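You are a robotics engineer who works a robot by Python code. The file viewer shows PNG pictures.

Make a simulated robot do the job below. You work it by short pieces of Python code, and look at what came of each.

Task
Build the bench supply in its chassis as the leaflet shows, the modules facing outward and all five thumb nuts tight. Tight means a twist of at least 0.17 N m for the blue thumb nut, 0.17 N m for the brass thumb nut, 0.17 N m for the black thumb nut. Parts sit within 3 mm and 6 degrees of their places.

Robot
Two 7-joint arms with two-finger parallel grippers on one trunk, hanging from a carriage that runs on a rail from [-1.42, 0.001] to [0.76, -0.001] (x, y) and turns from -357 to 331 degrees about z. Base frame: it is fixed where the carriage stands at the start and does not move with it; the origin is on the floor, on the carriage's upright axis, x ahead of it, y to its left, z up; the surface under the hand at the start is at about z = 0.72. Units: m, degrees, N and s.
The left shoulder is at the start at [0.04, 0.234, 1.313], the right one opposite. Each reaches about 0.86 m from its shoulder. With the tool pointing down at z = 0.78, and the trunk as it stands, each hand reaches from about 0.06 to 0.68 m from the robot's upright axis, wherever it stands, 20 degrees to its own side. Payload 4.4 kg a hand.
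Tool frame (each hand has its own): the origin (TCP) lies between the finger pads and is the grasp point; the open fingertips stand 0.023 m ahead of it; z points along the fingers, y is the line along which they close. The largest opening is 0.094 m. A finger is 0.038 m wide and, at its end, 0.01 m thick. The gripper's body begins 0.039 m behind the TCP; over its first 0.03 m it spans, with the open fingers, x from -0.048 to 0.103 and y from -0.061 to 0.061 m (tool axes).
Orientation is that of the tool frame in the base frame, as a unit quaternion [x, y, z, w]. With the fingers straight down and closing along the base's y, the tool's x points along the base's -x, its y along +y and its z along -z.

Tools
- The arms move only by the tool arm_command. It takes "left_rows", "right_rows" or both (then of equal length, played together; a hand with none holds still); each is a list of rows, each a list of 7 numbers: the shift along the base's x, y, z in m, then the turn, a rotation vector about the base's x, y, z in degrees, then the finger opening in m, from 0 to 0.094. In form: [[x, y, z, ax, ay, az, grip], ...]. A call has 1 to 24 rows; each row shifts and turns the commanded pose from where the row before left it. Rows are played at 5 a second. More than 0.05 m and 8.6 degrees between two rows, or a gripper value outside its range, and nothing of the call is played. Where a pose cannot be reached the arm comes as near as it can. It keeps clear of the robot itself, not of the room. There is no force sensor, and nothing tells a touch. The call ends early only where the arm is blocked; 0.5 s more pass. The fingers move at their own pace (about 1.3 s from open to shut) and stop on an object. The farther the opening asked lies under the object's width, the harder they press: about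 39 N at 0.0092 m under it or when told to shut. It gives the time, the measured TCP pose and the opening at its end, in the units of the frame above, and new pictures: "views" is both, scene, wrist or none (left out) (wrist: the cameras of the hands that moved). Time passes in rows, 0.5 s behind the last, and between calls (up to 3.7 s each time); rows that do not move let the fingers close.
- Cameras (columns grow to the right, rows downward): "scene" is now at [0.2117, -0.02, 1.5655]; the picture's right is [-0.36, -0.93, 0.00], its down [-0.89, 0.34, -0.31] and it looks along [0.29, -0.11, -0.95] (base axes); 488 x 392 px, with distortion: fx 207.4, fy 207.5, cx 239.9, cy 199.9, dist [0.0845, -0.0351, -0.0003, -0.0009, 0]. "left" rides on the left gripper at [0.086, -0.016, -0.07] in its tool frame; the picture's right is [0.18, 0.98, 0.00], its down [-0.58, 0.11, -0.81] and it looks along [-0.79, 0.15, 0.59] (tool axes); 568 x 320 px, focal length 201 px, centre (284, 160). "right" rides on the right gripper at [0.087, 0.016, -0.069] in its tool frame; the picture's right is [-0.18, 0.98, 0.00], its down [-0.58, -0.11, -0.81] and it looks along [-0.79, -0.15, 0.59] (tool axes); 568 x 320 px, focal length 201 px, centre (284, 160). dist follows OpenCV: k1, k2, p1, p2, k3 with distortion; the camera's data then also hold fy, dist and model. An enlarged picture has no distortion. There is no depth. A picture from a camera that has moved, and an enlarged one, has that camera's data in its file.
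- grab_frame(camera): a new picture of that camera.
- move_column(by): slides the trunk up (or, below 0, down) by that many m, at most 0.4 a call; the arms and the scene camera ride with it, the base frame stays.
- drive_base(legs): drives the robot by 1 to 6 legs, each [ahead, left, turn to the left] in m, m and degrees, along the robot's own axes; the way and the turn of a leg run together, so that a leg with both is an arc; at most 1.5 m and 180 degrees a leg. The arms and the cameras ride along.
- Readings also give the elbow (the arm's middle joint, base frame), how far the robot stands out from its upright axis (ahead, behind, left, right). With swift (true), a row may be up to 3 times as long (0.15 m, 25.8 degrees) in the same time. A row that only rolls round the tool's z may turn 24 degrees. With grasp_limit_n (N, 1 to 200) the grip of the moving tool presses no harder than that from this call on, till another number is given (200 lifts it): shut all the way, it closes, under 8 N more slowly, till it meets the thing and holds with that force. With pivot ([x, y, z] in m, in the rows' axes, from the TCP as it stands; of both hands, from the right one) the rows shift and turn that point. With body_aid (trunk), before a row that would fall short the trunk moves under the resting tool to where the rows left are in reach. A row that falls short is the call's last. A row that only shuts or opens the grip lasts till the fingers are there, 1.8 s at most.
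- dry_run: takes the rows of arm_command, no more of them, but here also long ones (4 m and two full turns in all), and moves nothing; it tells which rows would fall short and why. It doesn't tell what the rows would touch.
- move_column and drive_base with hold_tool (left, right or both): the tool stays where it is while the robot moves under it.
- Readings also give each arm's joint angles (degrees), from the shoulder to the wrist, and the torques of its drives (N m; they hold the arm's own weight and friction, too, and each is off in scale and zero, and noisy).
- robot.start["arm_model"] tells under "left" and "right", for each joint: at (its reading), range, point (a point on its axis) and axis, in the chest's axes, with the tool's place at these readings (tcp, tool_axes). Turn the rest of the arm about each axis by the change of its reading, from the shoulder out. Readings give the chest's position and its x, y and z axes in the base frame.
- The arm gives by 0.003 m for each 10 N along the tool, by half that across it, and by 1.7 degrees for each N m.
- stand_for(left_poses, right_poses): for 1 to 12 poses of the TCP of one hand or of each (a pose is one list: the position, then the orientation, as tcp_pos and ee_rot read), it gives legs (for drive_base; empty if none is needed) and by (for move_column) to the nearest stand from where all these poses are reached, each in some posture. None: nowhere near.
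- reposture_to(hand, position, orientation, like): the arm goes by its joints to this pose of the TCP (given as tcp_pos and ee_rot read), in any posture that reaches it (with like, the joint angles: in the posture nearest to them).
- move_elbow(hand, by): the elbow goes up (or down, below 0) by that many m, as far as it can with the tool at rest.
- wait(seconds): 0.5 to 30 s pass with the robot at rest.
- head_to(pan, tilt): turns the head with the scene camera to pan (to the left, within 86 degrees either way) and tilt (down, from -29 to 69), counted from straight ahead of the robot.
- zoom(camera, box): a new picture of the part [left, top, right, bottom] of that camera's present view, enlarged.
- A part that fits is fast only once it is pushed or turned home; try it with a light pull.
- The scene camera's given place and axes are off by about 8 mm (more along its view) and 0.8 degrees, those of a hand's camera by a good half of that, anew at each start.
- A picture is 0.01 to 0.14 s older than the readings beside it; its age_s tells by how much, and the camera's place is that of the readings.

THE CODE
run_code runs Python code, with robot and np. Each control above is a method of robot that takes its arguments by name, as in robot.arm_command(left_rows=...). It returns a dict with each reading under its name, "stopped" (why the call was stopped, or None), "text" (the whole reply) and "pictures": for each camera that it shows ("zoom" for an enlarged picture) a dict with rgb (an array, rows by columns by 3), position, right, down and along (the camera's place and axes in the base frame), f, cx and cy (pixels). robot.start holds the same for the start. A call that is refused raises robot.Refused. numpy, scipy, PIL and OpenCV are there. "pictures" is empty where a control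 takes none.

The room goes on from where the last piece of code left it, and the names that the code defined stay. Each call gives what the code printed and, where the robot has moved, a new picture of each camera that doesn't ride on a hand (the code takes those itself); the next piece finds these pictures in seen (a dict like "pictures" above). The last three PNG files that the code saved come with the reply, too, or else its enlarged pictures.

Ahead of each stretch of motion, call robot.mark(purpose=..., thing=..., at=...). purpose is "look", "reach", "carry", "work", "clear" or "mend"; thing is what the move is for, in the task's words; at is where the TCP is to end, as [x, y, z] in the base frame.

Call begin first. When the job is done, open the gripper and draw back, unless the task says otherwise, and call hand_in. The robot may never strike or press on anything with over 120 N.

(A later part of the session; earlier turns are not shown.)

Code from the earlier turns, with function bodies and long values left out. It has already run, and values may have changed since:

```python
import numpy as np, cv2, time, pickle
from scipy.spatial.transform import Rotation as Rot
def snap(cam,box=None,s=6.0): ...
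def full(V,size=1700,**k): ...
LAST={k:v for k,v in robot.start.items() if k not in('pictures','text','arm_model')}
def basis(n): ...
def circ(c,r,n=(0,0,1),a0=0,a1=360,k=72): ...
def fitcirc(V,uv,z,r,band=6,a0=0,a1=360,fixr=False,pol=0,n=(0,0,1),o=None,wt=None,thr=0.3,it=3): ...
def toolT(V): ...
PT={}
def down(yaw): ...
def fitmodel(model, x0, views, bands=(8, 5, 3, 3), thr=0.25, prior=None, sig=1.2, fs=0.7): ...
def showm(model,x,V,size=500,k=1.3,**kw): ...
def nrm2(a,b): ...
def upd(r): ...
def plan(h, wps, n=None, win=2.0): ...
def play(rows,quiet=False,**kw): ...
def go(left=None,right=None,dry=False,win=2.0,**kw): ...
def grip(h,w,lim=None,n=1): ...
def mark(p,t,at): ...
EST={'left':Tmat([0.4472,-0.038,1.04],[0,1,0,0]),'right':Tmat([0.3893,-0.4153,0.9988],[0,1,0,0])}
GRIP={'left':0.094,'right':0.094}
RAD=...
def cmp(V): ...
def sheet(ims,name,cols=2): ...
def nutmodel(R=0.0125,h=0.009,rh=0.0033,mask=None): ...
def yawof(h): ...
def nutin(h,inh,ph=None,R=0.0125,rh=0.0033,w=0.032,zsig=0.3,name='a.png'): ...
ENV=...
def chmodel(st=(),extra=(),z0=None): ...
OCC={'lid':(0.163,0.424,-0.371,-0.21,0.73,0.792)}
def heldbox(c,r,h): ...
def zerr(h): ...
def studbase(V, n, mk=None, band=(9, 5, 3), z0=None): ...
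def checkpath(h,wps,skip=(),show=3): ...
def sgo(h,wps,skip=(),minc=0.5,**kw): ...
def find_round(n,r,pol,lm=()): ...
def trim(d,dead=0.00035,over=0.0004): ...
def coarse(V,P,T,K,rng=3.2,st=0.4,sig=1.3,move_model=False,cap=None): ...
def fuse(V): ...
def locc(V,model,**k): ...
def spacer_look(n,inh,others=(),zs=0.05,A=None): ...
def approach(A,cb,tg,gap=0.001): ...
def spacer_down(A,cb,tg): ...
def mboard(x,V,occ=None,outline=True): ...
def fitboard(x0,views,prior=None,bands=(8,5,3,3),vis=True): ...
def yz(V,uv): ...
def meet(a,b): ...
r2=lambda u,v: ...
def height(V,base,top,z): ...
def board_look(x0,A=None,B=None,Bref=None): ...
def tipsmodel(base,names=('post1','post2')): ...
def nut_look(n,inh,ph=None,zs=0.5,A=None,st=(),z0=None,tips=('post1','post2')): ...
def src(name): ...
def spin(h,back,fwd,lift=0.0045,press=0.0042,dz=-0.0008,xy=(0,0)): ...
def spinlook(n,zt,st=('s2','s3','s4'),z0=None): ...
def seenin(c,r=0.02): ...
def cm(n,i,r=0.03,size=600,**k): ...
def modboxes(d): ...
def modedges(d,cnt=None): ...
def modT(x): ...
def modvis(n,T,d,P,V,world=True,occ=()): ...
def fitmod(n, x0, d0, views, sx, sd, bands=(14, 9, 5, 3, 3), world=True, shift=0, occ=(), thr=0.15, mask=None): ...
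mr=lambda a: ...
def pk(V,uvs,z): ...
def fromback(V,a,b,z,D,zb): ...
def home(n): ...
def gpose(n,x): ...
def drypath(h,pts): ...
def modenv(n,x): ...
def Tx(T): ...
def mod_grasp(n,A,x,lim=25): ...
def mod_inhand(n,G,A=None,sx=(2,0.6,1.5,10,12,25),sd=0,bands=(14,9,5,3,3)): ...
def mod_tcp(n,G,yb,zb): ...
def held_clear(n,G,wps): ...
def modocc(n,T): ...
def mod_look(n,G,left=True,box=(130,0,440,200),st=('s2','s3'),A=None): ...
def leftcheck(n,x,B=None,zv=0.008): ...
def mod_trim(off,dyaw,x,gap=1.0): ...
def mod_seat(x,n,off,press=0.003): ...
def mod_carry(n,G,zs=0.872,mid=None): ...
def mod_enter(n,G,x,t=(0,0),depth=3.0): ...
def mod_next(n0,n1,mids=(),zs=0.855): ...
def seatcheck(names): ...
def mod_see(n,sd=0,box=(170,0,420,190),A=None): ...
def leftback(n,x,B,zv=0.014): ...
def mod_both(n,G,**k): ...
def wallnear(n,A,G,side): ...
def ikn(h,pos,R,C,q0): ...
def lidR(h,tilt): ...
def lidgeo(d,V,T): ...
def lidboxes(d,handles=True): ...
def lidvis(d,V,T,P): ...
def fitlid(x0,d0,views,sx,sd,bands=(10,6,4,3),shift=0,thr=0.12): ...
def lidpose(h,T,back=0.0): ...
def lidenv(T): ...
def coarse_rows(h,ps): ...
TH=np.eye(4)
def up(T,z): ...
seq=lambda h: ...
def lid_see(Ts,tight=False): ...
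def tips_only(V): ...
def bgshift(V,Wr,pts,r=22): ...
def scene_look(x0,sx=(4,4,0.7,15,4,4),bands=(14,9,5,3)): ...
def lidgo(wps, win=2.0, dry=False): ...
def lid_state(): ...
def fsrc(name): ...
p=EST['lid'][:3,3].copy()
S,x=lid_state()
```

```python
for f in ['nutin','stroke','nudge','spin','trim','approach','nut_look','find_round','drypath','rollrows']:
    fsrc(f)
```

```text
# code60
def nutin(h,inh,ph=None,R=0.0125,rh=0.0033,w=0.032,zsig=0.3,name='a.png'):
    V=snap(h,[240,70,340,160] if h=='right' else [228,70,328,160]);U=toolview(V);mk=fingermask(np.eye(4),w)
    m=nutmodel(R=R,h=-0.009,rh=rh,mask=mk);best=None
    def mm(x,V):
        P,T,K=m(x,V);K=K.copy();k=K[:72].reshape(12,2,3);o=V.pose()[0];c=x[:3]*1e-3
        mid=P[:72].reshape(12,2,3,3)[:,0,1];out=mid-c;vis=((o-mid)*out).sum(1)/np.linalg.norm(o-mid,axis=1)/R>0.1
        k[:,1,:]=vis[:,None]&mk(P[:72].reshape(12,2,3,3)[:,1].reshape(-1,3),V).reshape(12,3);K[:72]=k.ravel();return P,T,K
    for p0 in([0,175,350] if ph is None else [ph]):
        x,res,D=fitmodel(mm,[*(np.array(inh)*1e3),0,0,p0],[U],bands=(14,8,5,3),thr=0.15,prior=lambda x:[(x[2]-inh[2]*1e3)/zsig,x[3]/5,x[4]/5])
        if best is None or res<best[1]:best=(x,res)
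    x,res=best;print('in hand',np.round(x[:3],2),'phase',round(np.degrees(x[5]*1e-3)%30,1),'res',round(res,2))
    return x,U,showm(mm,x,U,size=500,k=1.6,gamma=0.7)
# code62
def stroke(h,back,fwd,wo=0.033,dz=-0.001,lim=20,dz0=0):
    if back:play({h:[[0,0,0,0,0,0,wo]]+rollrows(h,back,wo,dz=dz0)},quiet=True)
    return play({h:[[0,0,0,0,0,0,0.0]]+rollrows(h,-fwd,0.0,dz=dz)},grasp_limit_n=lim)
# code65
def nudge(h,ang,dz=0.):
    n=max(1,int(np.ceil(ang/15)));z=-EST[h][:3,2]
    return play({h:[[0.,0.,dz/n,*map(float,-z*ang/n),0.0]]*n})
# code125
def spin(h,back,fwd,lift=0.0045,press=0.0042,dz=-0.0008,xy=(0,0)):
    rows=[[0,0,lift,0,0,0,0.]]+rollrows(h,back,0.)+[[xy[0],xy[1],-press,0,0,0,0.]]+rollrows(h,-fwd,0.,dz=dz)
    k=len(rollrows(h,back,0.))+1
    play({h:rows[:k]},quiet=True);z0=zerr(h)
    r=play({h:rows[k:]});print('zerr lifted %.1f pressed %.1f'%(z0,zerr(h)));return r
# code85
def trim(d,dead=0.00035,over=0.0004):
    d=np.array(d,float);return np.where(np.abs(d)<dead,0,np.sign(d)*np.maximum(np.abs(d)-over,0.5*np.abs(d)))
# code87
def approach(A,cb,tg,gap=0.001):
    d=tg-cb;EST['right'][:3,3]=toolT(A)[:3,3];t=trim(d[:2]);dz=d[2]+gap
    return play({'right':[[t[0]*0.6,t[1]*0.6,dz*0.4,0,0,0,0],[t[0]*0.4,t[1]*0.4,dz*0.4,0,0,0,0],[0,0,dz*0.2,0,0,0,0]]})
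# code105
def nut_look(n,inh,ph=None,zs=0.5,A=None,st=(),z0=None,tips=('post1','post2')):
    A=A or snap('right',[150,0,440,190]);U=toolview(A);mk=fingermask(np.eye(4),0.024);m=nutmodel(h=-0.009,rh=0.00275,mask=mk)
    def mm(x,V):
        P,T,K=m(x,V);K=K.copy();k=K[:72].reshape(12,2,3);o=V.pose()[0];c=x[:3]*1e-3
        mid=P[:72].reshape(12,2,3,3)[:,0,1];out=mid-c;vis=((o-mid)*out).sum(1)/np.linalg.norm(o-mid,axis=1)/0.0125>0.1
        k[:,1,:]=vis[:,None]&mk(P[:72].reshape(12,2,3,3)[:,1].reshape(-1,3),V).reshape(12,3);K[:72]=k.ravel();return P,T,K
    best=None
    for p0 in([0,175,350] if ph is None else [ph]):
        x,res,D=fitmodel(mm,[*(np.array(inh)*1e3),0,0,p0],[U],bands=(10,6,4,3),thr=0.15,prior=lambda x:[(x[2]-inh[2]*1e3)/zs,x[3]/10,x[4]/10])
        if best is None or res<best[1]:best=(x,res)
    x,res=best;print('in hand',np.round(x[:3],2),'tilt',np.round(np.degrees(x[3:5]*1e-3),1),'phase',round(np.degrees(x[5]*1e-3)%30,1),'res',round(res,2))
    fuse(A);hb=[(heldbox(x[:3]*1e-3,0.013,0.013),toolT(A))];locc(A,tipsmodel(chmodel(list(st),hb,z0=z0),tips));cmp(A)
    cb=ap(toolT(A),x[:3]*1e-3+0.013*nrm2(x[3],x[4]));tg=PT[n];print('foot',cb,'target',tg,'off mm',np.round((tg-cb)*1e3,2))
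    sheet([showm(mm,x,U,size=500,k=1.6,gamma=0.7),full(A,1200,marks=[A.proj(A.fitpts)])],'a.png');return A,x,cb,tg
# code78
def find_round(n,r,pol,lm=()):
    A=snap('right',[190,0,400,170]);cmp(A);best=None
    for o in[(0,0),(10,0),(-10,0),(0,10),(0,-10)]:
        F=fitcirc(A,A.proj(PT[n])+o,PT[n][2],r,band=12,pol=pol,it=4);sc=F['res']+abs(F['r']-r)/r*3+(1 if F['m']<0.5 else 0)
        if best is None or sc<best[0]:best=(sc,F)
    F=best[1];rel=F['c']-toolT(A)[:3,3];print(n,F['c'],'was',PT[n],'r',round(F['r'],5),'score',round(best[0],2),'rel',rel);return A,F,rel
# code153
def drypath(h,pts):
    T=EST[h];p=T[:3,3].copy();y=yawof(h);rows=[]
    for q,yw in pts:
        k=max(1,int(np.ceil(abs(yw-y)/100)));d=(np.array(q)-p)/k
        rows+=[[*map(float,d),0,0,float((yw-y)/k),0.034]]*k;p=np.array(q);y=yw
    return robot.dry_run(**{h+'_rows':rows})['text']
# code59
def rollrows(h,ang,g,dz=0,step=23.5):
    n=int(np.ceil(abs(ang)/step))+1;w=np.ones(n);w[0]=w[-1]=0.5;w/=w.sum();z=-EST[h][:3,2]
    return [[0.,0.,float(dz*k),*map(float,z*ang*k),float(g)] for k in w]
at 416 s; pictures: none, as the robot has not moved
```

```python
for f in ['snap','fuse','cmp','toolT','toolview','fitcirc','fitmodel','mcirc','mstud','tipsmodel','locm','locc','gboxes','yawof','down']:
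    fsrc(f)
```

```text
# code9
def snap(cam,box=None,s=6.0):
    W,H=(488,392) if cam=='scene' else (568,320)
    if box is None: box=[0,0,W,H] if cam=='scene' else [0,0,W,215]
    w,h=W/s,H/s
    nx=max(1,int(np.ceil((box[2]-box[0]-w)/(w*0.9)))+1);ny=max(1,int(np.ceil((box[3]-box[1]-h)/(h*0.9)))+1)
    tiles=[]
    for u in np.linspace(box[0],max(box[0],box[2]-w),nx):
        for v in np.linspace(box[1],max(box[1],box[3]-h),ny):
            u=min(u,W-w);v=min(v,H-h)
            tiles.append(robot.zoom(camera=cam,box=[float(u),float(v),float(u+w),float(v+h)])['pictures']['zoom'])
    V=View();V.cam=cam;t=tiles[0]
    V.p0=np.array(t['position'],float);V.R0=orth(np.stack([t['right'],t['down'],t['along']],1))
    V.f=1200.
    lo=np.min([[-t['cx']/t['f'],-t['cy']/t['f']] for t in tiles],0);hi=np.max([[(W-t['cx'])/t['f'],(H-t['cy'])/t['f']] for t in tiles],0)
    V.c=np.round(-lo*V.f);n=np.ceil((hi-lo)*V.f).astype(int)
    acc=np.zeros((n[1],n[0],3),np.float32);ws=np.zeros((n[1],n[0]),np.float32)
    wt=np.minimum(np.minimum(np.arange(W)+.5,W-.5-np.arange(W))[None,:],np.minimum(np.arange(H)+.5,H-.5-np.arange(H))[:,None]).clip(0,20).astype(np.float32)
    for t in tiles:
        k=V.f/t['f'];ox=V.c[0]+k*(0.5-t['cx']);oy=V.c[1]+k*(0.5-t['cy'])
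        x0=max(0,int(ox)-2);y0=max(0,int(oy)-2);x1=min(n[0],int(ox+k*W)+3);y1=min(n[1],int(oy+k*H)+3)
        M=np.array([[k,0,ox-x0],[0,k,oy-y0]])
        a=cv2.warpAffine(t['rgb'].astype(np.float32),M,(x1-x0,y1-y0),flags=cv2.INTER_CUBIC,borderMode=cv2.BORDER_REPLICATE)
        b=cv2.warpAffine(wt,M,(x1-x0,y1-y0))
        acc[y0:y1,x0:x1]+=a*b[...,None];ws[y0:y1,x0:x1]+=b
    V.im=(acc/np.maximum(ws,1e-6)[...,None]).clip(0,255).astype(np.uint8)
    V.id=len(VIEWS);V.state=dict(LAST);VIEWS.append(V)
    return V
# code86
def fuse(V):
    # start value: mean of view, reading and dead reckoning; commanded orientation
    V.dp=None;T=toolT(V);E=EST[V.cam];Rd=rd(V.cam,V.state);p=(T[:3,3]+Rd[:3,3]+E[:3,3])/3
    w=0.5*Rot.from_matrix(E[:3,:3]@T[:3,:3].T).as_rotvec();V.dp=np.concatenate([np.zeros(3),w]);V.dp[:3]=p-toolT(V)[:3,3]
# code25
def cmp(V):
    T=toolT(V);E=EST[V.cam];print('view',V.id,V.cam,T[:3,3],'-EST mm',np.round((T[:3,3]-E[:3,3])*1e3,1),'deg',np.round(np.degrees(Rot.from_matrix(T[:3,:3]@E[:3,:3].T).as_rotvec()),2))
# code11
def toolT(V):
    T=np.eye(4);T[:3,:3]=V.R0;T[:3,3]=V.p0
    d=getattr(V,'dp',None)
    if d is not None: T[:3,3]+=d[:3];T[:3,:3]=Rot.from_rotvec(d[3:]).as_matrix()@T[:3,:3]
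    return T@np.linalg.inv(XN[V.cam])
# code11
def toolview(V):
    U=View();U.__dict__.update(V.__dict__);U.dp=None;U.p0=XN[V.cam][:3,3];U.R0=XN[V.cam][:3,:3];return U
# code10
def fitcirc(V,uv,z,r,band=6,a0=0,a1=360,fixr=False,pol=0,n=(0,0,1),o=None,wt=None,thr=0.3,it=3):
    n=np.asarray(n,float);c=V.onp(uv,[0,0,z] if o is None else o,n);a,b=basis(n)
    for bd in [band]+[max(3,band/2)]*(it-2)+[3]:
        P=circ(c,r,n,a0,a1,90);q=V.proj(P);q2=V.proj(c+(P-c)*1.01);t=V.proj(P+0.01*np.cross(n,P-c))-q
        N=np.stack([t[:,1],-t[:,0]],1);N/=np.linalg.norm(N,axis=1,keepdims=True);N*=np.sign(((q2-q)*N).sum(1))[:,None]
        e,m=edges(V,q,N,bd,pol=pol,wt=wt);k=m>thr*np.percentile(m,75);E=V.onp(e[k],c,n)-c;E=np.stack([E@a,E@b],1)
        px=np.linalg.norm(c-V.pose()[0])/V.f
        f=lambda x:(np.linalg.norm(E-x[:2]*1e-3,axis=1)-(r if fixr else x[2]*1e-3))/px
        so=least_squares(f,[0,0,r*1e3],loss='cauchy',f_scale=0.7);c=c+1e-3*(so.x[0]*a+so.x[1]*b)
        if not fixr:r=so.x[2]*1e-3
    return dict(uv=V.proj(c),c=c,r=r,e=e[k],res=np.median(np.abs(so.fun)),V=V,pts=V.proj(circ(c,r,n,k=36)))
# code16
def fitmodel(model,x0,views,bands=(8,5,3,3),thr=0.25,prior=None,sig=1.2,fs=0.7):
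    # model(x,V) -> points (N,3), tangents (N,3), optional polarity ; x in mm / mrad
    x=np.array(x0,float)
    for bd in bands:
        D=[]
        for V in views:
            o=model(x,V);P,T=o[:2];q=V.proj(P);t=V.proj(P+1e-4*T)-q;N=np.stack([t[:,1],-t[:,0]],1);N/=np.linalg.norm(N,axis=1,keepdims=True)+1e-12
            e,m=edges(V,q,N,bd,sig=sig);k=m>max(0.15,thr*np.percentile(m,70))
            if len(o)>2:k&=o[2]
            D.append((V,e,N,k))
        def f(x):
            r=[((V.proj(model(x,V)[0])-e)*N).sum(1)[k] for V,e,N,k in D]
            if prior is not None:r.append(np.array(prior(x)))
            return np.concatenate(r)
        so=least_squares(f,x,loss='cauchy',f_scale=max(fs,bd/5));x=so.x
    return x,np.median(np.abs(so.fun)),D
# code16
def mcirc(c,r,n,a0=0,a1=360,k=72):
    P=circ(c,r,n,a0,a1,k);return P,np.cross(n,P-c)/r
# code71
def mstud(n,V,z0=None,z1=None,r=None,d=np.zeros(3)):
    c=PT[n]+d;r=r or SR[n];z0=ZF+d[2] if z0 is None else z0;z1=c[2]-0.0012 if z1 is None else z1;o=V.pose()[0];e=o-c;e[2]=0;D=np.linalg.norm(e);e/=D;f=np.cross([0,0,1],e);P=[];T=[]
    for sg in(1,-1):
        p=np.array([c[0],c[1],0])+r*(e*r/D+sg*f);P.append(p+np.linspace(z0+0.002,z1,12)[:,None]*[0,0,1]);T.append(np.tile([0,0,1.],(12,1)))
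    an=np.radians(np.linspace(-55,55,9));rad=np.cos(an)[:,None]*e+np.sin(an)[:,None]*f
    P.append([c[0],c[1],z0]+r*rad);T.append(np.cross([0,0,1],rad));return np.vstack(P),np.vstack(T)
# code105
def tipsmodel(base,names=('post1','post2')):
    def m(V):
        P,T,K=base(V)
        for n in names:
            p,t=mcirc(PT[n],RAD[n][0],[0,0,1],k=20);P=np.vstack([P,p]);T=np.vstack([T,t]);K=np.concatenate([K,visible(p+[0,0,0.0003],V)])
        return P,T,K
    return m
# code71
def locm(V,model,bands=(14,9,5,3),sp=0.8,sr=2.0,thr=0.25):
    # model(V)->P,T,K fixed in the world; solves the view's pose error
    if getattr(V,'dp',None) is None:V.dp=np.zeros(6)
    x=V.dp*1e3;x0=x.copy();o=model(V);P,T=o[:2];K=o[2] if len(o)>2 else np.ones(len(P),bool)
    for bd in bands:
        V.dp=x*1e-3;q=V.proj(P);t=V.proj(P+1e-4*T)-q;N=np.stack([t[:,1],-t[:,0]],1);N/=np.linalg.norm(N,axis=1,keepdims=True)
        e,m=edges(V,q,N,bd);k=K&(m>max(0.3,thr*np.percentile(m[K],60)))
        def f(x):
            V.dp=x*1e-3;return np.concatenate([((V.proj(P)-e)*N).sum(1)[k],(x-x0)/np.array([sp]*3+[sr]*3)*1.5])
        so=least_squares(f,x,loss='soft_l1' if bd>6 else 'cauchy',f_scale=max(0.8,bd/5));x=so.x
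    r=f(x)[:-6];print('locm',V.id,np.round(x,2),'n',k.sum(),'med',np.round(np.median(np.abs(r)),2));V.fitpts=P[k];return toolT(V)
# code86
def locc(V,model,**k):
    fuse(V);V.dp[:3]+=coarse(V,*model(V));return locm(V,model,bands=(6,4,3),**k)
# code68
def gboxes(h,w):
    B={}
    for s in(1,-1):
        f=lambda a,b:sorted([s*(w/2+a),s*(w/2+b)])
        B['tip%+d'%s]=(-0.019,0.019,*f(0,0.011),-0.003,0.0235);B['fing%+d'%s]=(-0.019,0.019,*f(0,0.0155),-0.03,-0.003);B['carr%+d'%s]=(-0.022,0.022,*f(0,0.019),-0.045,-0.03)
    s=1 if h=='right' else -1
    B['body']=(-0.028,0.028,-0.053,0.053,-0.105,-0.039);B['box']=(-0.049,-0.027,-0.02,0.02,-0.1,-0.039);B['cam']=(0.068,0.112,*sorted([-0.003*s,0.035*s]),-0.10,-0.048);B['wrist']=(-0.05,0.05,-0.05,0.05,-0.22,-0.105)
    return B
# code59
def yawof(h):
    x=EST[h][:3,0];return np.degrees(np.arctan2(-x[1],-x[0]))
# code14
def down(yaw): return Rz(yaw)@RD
at 416 s; pictures: none, as the robot has not moved
```

```python
am=robot.start['arm_model']['left']
print(am.keys() if hasattr(am,'keys') else am)
for j in (am['joints'] if 'joints' in am else []): print(j)
print(PT.keys()); print({k:PT[k] for k in ['bkA','bkB','post1','post2'] if k in PT}, RAD)
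print(ENV.keys()); print(OCC.keys())
def drypath2(h,pts):
    T=EST[h];p=T[:3,3].copy();R=T[:3,:3].copy();rows=[];y=None
    for q,yw in pts:
        if y is None:
            rv=np.degrees(Rot.from_matrix(down(yw)@R.T).as_rotvec());k=max(1,int(np.ceil(np.linalg.norm(rv)/100)))
            rows+=[[*map(float,(np.array(q)-p)/k),*map(float,rv/k),0.034]]*k
        else:
            k=max(1,int(np.ceil(abs(yw-y)/60)));rows+=[[*map(float,(np.array(q)-p)/k),0,0,float((yw-y)/k),0.034]]*k
        p=np.array(q);y=yw
    return robot.dry_run(**{h+'_rows':rows})['text']
```

```text
dict_keys(['at', 'range', 'point', 'axis', 'slides', 'tcp', 'tool_axes'])
dict_keys(['steel', 'rubber', 'spD', 'brB', 'brA', 'bkA', 'bkB', 'spC', 'spB', 'spA', 'post2', 'post1', 's2', 's1', 's4', 's3', 'stud'])
{'bkA': array([ 0.5197, -0.0257,  0.7447]), 'bkB': array([0.5948, 0.0064, 0.7448]), 'post1': array([ 0.3192, -0.0459,  0.8139]), 'post2': array([ 0.3191, -0.1159,  0.8138])} {'rubber': (0.004, 1), 'spA': (0.0064, -1), 'spB': (0.0064, -1), 'spC': (0.0064, -1), 'spD': (0.0064, -1), 'brA': (0.00275, 1), 'brB': (0.00275, 1), 'bkA': (0.00275, 1), 'bkB': (0.00275, 1), 'post2': (0.0015, 0), 'post1': (0.0015, 0), 'stud': (0.00195, 0), 's2': (0.0014, 0), 's3': (0.0014, 0)}
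dict_keys(['front', 'back', 'railL', 'railR', 'toroid', 'lid', 'rails2', 'mat', 'post1', 'post2', 'bkA', 'bkB', 's1', 's2', 's3', 's4', 'board', 'sink', 'conn', 'cap1', 'cap2', 'table', 'm_red', 'm_black', 'm_blue', 'm_orange', 'unit', 'm_green', 'm_grey', 'hL', 'hR', 'leaflet'])
dict_keys(['toroid', 'bn', 'post1', 'post2', 'board', 'bp0', 'bp1', 'bp2', 'bp3', 'brA', 'brB', 'm_red', 'm_black', 'm_blue', 'm_orange', 'm_green', 'm_grey', 'lid'])
at 416 s; pictures: none, as the robot has not moved
```

```python
print(am['range'],am['at'])
for n in ['post1','post2']:
    c=[*PT[n][:2],0.8293]
    print(n,'CCW:',drypath2('left',[([0.39,-0.08,0.88],-90),(c,-90),(c,-30),(c,0),(c,20),(c,40),(c,60),(c,80)]))
    print(n,'CW:',drypath2('left',[([0.39,-0.08,0.88],-90),(c,-90),(c,-150),(c,-210),(c,-240),(c,-270),(c,-290),(c,-310),(c,-330)]))
for n in ['bkA','bkB']:
    c=[*PT[n][:2],0.7612]
    for yw in(-90,-45,0,30):
        print(n,yw,drypath2('left',[([0.39,-0.08,0.88],-90),(np.array(c)+[0,0,0.1],yw),(c,yw)]))
```

```text
[[-66.0, 170.0], [-23.0, 147.0], [-147.0, 147.0], [2.0, 144.0], [-164.0, 164.0], [-115.0, 115.0], [-172.0, 172.0]] [49.43, 5.75, -59.84, 99.25, 49.63, -115.17, 72.92]
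post1 CCW: left hand would fall short: row 3, 4, 5, 6, 7, 8 (row 3: the arm would meet the other arm; short by 0.001 m and 56.0 degrees; the last pose is in reach with the trunk moved by -0.15 m; with body_aid the robot looks for a place from which the rows are in reach)
post1 CW: left hand would fall short: row 3, 4, 5, 6, 7, 8, 9 (row 3: the arm would meet the other arm; short by 0.001 m and 56.0 degrees; the last pose is in reach with the trunk moved by -0.15 m; with body_aid the robot looks for a place from which the rows are in reach)
post2 CCW: left hand would fall short: row 3, 4, 5, 6, 7, 8 (row 3: the arm would meet the other arm; short by 0.0 m and 21.0 degrees; another posture of the arm reaches the last pose; with body_aid the robot looks for a place from which the rows are in reach)
post2 CW: every row is in reach
bkA -90 every row is in reach
bkA -45 every row is in reach
bkA 0 every row is in reach
bkA 30 every row is in reach
bkB -90 every row is in reach
bkB -45 every row is in reach
bkB 0 every row is in reach
bkB 30 every row is in reach
at 416 s; pictures: scene
```

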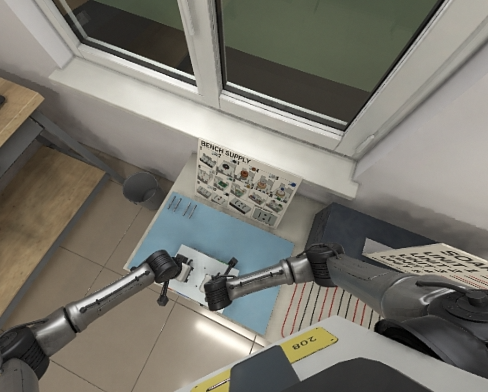

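```python
TL=TH.copy();TL[:3,3]=[0.3194,-0.0809,0.7997];lidenv(TL);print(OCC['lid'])
fsrc('visible');fsrc('nutmodel');fsrc('lidmodel');fsrc('fitlid');fsrc('lidboxes');fsrc('coarse');fsrc('arcrows');fsrc('heldbox')
g0=dict(GRIP);GRIP['left']=GRIP['right']=0.034
pl=EST['left'][:3,3]-0.034*EST['left'][:3,2];pr=EST['right'][:3,3]-0.034*EST['right'][:3,2]
cA=np.array([*PT['bkA'][:2],0.7447+0.0165])
WL=[(pl,None,0.034,0.5),(cA+[-0.02,-0.005,0.105],down(-62),0.034,0.8),(cA+[0,0,0.04],down(-50),0.034,0.6)]
WR=[(pr,None,0.034,0.5),([0.10,-0.12,0.94],down(80),0.034,0.8)]
checkpath('left',WL);checkpath('right',WR);go(left=WL,right=WR,dry=True)
GRIP.update(g0)
```

```text
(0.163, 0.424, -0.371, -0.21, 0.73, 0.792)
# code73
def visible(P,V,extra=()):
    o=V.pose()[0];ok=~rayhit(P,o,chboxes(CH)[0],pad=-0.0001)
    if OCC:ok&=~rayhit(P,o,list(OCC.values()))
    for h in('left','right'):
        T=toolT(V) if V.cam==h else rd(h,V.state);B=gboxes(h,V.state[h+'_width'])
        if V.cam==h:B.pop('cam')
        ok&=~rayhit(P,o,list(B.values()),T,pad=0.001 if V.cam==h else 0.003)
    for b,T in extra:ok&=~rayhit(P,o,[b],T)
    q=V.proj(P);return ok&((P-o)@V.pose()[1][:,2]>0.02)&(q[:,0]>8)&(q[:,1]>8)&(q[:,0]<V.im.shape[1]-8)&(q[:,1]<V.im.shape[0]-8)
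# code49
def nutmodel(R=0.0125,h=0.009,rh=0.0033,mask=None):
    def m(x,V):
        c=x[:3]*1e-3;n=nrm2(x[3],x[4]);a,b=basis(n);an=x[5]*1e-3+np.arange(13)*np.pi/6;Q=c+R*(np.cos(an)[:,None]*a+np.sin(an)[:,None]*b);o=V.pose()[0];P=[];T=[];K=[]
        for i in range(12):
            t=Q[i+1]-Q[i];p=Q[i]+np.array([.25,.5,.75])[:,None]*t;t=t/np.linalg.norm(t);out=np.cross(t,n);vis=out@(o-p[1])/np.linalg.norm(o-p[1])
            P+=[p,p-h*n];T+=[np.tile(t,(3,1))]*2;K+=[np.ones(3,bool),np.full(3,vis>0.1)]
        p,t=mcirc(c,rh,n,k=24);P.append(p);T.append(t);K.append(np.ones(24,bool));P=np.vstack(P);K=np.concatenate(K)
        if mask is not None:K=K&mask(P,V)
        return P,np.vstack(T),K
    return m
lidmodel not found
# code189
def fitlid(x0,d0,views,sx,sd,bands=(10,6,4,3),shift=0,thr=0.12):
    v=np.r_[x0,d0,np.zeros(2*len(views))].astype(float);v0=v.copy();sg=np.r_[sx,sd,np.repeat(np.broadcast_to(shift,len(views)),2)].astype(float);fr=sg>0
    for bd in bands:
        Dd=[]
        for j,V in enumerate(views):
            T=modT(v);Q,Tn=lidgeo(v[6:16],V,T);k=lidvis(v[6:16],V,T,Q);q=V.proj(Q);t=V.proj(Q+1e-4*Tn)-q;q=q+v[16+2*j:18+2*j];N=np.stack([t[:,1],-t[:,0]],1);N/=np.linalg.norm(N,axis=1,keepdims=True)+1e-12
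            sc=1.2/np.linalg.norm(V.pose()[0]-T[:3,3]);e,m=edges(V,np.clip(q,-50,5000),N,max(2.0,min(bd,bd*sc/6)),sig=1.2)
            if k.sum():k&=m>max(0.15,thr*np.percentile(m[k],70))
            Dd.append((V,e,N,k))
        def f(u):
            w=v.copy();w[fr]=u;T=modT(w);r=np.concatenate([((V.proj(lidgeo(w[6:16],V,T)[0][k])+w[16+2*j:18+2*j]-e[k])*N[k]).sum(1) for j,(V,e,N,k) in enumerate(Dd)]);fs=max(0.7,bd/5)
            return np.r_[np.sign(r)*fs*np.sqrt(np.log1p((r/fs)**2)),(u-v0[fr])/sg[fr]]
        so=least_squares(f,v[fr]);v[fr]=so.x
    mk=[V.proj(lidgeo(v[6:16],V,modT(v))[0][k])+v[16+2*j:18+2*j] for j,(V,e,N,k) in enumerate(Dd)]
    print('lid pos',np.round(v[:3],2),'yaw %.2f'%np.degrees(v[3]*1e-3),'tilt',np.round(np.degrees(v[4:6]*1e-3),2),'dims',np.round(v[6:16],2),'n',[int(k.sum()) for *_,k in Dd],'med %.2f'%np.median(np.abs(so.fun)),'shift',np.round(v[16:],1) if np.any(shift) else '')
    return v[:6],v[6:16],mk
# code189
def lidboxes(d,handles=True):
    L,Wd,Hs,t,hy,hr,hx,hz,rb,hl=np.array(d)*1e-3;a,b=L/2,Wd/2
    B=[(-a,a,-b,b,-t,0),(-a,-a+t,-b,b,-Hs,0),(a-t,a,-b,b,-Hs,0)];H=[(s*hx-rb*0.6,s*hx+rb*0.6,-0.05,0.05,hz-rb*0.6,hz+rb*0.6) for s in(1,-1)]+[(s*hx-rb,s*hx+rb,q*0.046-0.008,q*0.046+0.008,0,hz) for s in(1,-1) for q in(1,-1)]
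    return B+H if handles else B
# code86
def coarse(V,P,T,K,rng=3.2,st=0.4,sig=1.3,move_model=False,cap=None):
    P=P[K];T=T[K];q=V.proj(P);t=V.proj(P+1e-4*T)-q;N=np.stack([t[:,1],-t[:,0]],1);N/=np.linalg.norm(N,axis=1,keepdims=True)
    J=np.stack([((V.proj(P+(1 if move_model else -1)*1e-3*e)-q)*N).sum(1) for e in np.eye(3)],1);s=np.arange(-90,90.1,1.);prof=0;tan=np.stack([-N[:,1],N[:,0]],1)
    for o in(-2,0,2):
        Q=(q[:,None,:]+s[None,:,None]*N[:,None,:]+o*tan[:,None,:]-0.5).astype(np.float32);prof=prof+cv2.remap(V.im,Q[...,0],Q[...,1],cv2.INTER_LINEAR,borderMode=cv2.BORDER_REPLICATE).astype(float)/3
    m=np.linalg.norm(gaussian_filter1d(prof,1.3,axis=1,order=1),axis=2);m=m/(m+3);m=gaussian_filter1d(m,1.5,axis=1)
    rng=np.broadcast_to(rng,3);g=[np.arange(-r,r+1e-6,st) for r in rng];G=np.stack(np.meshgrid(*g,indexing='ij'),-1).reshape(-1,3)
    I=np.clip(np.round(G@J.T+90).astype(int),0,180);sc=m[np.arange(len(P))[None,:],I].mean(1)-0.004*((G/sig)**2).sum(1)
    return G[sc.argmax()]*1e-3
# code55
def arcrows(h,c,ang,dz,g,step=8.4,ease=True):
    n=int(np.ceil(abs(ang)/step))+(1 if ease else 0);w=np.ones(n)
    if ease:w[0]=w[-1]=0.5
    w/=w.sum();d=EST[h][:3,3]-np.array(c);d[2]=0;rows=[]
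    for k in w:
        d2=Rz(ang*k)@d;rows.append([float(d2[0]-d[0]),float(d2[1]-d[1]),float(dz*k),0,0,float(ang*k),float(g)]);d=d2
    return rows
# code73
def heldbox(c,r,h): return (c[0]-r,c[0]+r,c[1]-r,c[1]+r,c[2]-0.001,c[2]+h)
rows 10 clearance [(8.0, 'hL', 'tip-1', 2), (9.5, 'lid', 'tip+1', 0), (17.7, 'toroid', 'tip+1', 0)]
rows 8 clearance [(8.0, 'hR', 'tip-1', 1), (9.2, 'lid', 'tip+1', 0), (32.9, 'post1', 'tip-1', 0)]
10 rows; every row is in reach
at 416 s; pictures: scene
```

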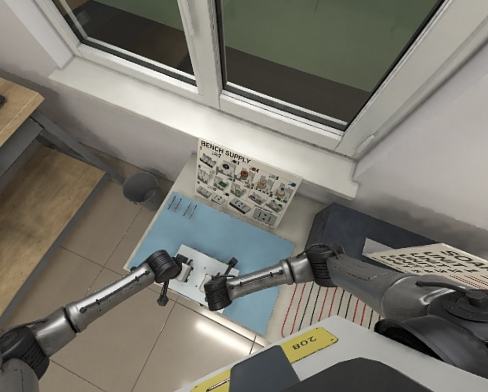

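```python
mark('clear','lid',[0.10,-0.12,0.94])
play({h:[[0,0,0,0,0,0,0.034]] for h in('left','right')},quiet=True)
mark('reach','black thumb nut',list(map(float,cA+[0,0,0.04])))
go(left=WL,right=WR)
OCC['lid']=(0.1902,0.4486,-0.1609,-0.0009,0.74,0.7995)
A=snap('left',[40,0,528,200]);cmp(A)
full(A,1500,marks=[A.proj(circ(PT['bkA'],0.0125,[0,0,1],k=36)),A.proj(circ(PT['bkB'],0.0125,[0,0,1],k=36))]).save('a.png')
S=snap('scene',[100,170,330,345]);full(S,1400).save('b.png')
```

```text
t=419.4 stopped: None
  left [ 0.5217 -0.0249  0.8028] d(mm) [2.  0.8 1.6] d(deg) [-0.2 -0.2 -0.1] w 0.0342 q [ 31.  48. -86.  88.  46. -52.  49.] tq [9.7, 6.79, 4.46, 3.32, -0.02, -0.53, -0.24] elb [0.53 0.22 1.18]
  right [ 0.1002 -0.119   0.9421] d(mm) [0.2 1.  2.1] d(deg) [-0.  -0.2  0. ] w 0.0346 q [   8.   27.  -84.  128.   11. -102.  -39.] tq [2.96, 0.04, 1.0, 7.94, -0.06, -0.34, 0.01] elb [-0.14 -0.33  1.07]
view 234 left [ 0.521  -0.0253  0.8033] -EST mm [1.4 0.4 2.1] deg [-0.21 -0.27 -0.03]
at 419 s; pictures: scene, a.png, b.png
```

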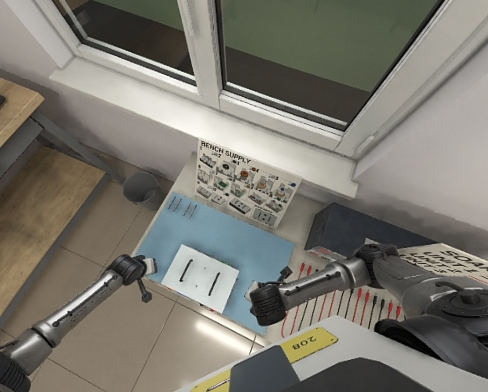

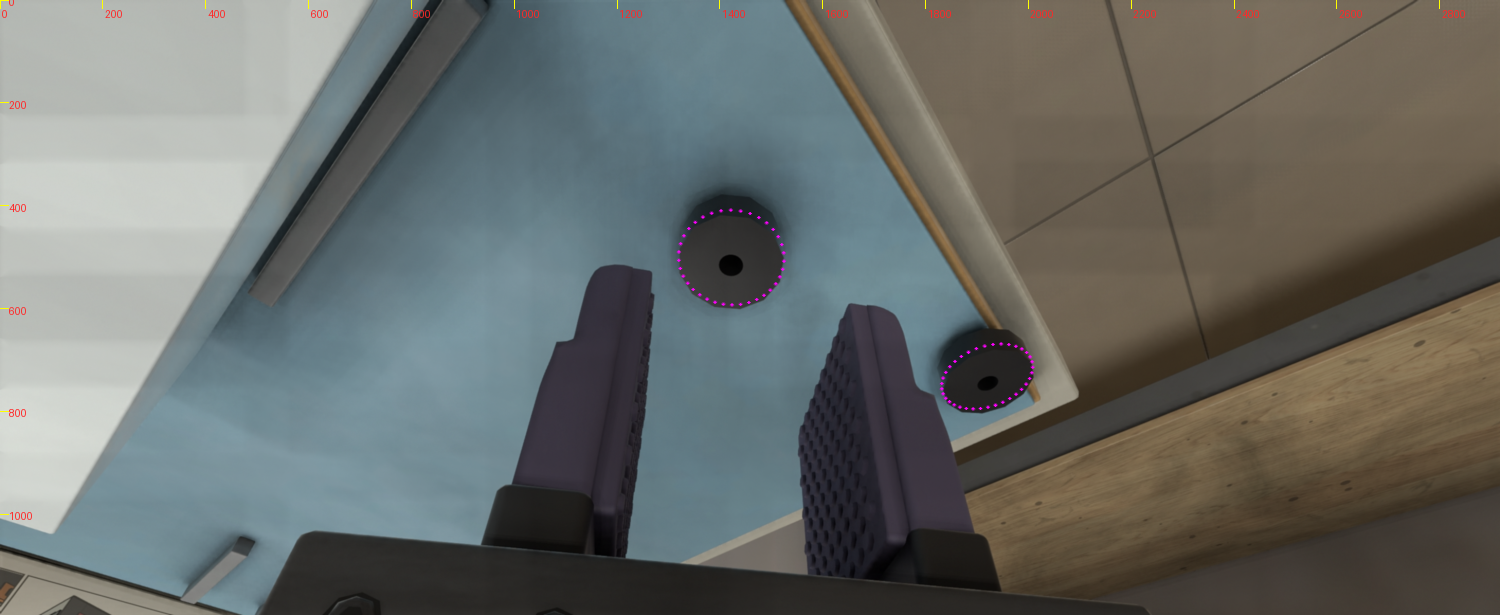

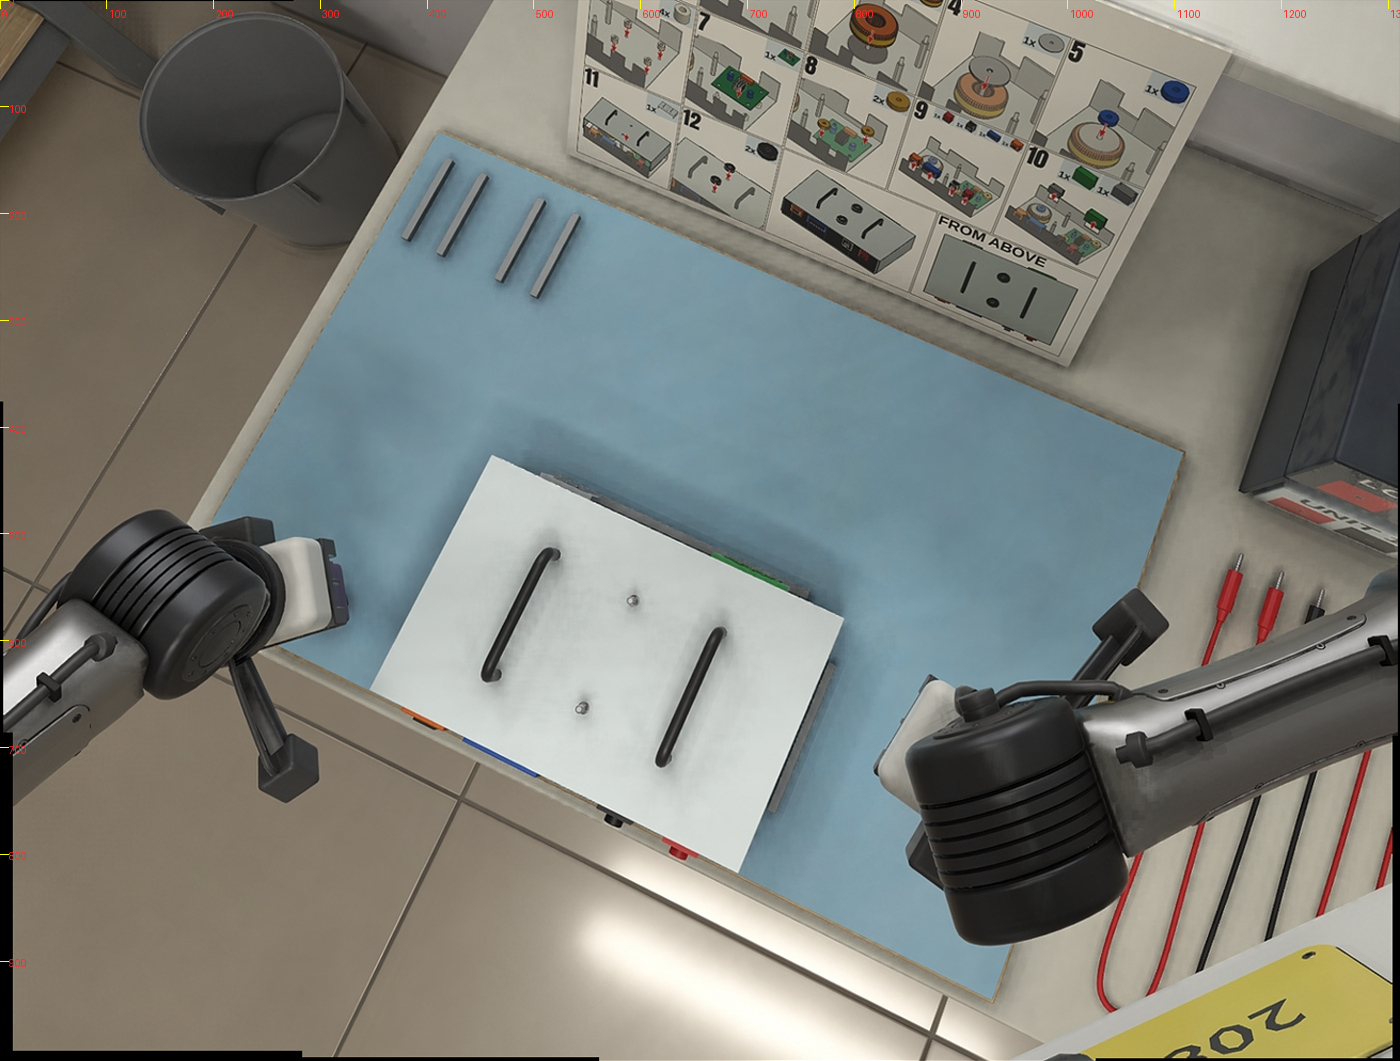

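```python
def nut_world(V,c,zs=0.4,rh=0.00275,mask=None,bands=(14,8,5,3),phs=(0,175,350),ts=2):
    m=nutmodel(R=0.0125,h=0.009,rh=rh,mask=mask);best=None
    F=fitcirc(V,V.proj(c),c[2],rh,band=14,pol=1,it=4,fixr=True);c0=F['c']
    for p0 in phs:
        x,res,D=fitmodel(m,[*(c0*1e3),0,0,p0],[V],bands=bands[1:],thr=0.12,prior=lambda x:[(x[2]-c[2]*1e3)/zs,x[3]/ts,x[4]/ts])
        if best is None or res<best[1]:best=(x,res)
    x,res=best;print('nut',np.round(x[:3],2),'hole',np.round(c0*1e3,2),'phase',round(np.degrees(x[5]*1e-3)%30,1),'res',round(res,2))
    return x,showm(m,x,V,size=500,k=1.6,gamma=0.7)
fuse(A);cmp(A)
x1,i1=nut_world(A,PT['bkA'],zs=0.1);x2,i2=nut_world(A,PT['bkA'],zs=3);x3,i3=nut_world(A,PT['bkB'],zs=0.1)
sheet([i1,i2,i3],'a.png');print(basis(np.array([0,0,1.])),basis(nrm2(0,0)),toolT(A)[:3,3])
for n in ['post1','post2']:
    c=[*PT[n][:2],0.8293]
    print(n,'CCW:',drypath2('left',[([0.5,-0.03,0.88],-50),(np.add(c,[0,0,0.05]),-30),(c,0),(c,20),(c,30),(c,40),(c,50),(c,60),(c,80)]))
    print(n,'CW:',drypath2('left',[([0.5,-0.03,0.88],-50),(np.add(c,[0,0,0.05]),0),(c,30),(c,-30),(c,-90),(c,-150),(c,-210),(c,-270),(c,-280),(c,-290),(c,-300),(c,-310),(c,-320),(c,-330)]))
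```

```text
view 234 left [ 0.5208 -0.0253  0.8024] -EST mm [1.1 0.4 1.2] deg [-0.1  -0.13 -0.02]
nut [519.13 -25.47 746.14] hole [519.87 -26.08 744.72] phase 29.9 res 0.15
nut [519.12 -25.46 746.15] hole [519.87 -26.08 744.72] phase 30.0 res 0.15
nut [594.51   6.45 745.83] hole [595.67   6.24 744.78] phase 0.9 res 0.16
(array([1., 0., 0.]), array([0., 1., 0.])) (array([1., 0., 0.]), array([0., 1., 0.])) [ 0.5208 -0.0253  0.8024]
post1 CCW: every row is in reach
post1 CW: every row is in reach
post2 CCW: every row is in reach
post2 CW: every row is in reach
at 419 s; pictures: scene, a.png
```

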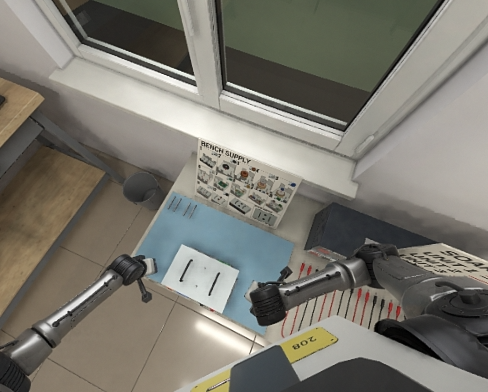

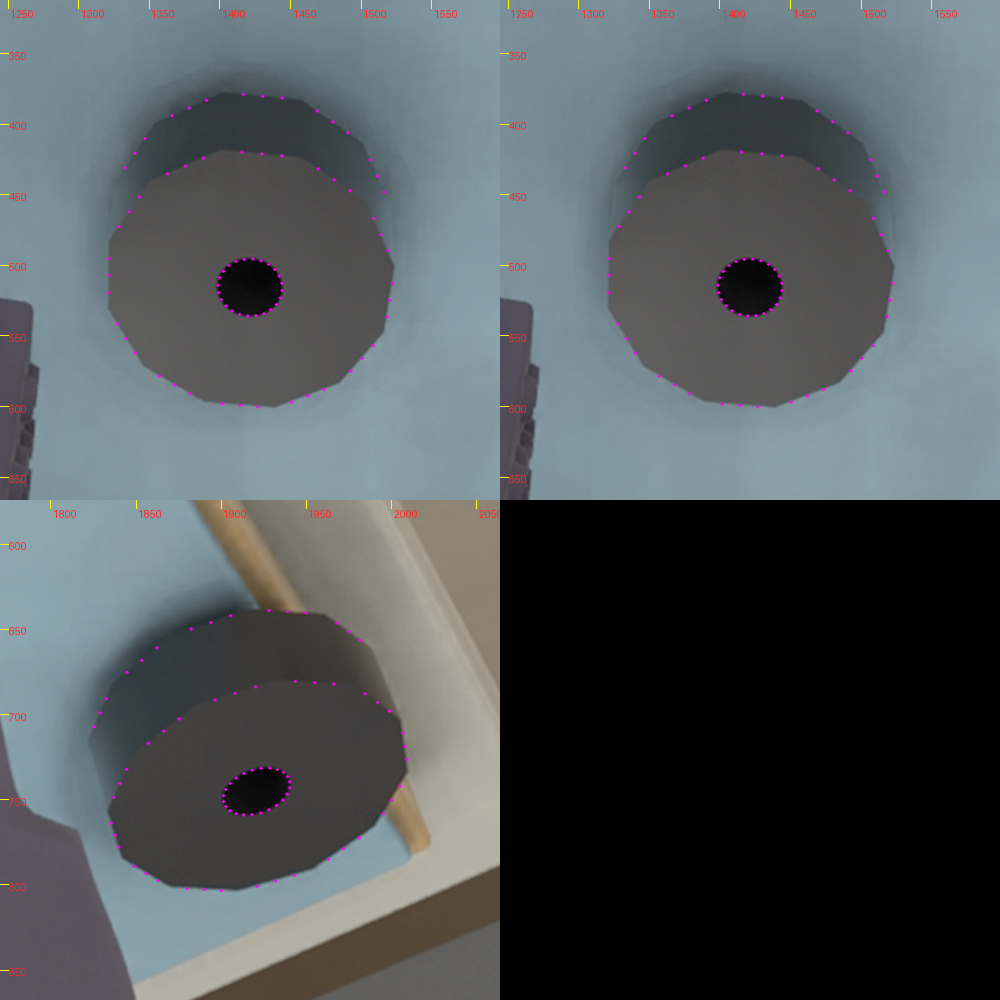

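```python
rel=np.array([0.5195,-0.0258,0.7450+0.0165])-toolT(A)[:3,3];print(rel)
p=EST['left'][:3,3].copy();tg=p+rel
mark('reach','black thumb nut',list(map(float,tg)))
go(left=[([tg[0],tg[1],tg[2]+0.02],down(-45),0.034,0.5),(tg,None,0.034,0.3)],win=1.0)
x,U,im=nutin('left',[0,0,0.0165],rh=0.00275,w=0.034,zsig=1.5);im.save('a.png')
```

```text
[-0.0013 -0.0005 -0.0409]
t=420.7 stopped: None
  left [ 0.5198 -0.0269  0.7602] d(mm) [ 1.4 -0.7 -0.1] d(deg) [ 0.1 -0.  -0.2] w 0.0342 q [ 29.  43. -84.  78.  46. -48.  50.] tq [9.11, 6.0, 3.93, 3.41, 0.01, -0.34, -0.26] elb [0.51 0.2  1.16]
in hand [ 0.89  0.8  15.06] phase 15.1 res 0.24
at 421 s; pictures: scene, a.png
```

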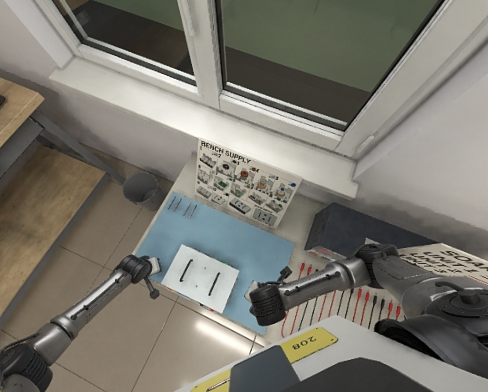

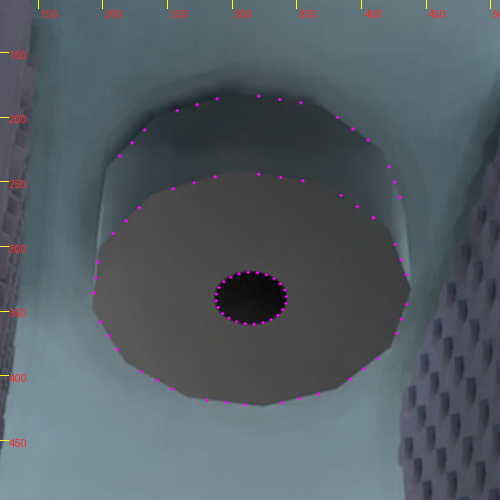

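```python
grip('left',0.0,lim=20);print(LAST['left_width'])
x,U,im=nutin('left',[0.0007,0,0.0153],rh=0.00275,w=0.024,zsig=1.5);im.save('a.png');NIN=x[:3]*1e-3
ENV.pop('bkA',None)
def carry_nut(n,yaw,gap=0.013):
    p=EST['left'][:3,3].copy();R=down(yaw);off=R@(NIN+[0,0,0.013]);tg=PT[n]+[0,0,gap]-off;y0=yawof('left')
    return [(p+[0,0,0.03],None,None,0.5),([p[0]-0.03,p[1]-0.015,0.865],down(y0+(yaw-y0)*0.25),None,0.8),([0.385,tg[1]+0.02,0.885],down(y0+(yaw-y0)*0.7),None,0.8),(tg+[0.003,0,0.018],R,None,0.7),(tg,None,None,0.3)],tg
W,tg=carry_nut('post2',45);checkpath('left',W)
o=plan('left',W);print(np.round([[*q[0]] for q in o],3))
```

```text
t=421.7 stopped: None
  left [ 0.5197 -0.0269  0.7601] d(mm) [ 1.3 -0.7 -0.2] d(deg) [ 0.1 -0.  -0.2] w 0.0243 q [ 29.  43. -84.  78.  46. -48.  50.] tq [9.93, 6.83, 3.57, 4.39, 0.09, -0.24, -0.23] elb [0.51 0.2  1.16]
0.0243
in hand [ 0.92 -0.01 14.66] phase 15.0 res 0.36
rows 16 clearance [(8.2, 'mat', 'tip+1', 0), (11.6, 'lid', 'cam', 0), (13.5, 'front', 'cam', 0)]
[[ 0.518 -0.026  0.76 ]
 [ 0.518 -0.026  0.766]
 [ 0.517 -0.027  0.784]
 [ 0.51  -0.03   0.81 ]
 [ 0.5   -0.036  0.837]
 [ 0.486 -0.042  0.859]
 [ 0.468 -0.052  0.869]
 [ 0.447 -0.063  0.873]
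 [ 0.426 -0.074  0.877]
 [ 0.405 -0.085  0.881]
 [ 0.385 -0.094  0.883]
 [ 0.368 -0.101  0.881]
 [ 0.351 -0.106  0.878]
 [ 0.335 -0.111  0.875]
 [ 0.324 -0.114  0.867]
 [ 0.32  -0.115  0.858]
 [ 0.32  -0.115  0.854]]
at 422 s; pictures: scene, a.png
```

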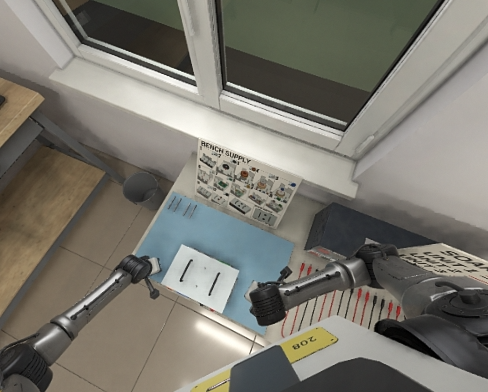

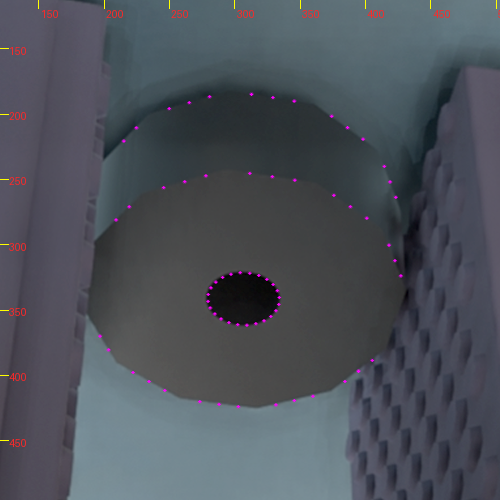

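```python
NIN=np.array([0.0008,0,0.0149])
W,tg=carry_nut('post2',45)
mark('carry','black thumb nut',[0.3191,-0.1159,0.831])
go(left=W)
A=snap('left',[40,0,528,200]);fuse(A);cmp(A)
fsrc('lidgeo');fsrc('lidvis');fsrc('fingermask')
full(A,1500,marks=[A.proj(circ(PT[n],0.0015,[0,0,1],k=12)) for n in('post1','post2')]).save('a.png')
```

```text
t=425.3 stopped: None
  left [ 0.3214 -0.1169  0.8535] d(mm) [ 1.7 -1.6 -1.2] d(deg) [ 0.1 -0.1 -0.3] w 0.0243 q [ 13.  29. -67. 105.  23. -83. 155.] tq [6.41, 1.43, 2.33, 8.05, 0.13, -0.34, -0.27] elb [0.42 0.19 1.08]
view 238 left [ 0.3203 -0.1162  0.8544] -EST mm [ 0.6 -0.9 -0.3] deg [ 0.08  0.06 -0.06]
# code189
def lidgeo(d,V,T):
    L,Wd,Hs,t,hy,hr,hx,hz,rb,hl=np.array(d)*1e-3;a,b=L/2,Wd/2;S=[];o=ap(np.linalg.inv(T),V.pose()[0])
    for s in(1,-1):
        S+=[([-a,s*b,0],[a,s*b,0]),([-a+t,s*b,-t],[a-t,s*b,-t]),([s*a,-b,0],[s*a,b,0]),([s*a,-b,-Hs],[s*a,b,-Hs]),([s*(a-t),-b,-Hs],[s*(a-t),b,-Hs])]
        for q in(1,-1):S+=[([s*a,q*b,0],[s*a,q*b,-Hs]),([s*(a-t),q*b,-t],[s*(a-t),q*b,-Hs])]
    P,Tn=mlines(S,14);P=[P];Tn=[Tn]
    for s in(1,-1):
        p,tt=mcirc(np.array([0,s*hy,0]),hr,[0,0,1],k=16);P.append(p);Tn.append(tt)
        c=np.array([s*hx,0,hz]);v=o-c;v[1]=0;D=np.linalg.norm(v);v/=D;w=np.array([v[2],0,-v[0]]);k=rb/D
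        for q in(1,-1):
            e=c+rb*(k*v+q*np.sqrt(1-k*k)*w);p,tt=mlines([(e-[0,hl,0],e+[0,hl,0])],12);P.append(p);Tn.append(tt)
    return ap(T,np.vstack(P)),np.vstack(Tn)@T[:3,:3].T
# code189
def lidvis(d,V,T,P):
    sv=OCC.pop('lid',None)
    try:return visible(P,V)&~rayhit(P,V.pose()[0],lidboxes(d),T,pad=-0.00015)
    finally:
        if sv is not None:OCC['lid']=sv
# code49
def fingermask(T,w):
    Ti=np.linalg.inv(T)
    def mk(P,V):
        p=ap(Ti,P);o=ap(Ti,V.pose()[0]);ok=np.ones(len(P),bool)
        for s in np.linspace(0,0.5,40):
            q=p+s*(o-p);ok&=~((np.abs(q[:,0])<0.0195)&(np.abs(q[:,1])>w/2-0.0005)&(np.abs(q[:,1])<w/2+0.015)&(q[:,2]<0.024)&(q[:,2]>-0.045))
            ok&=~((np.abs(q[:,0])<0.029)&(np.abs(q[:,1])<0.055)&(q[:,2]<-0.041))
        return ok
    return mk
at 425 s; pictures: scene, a.png
```

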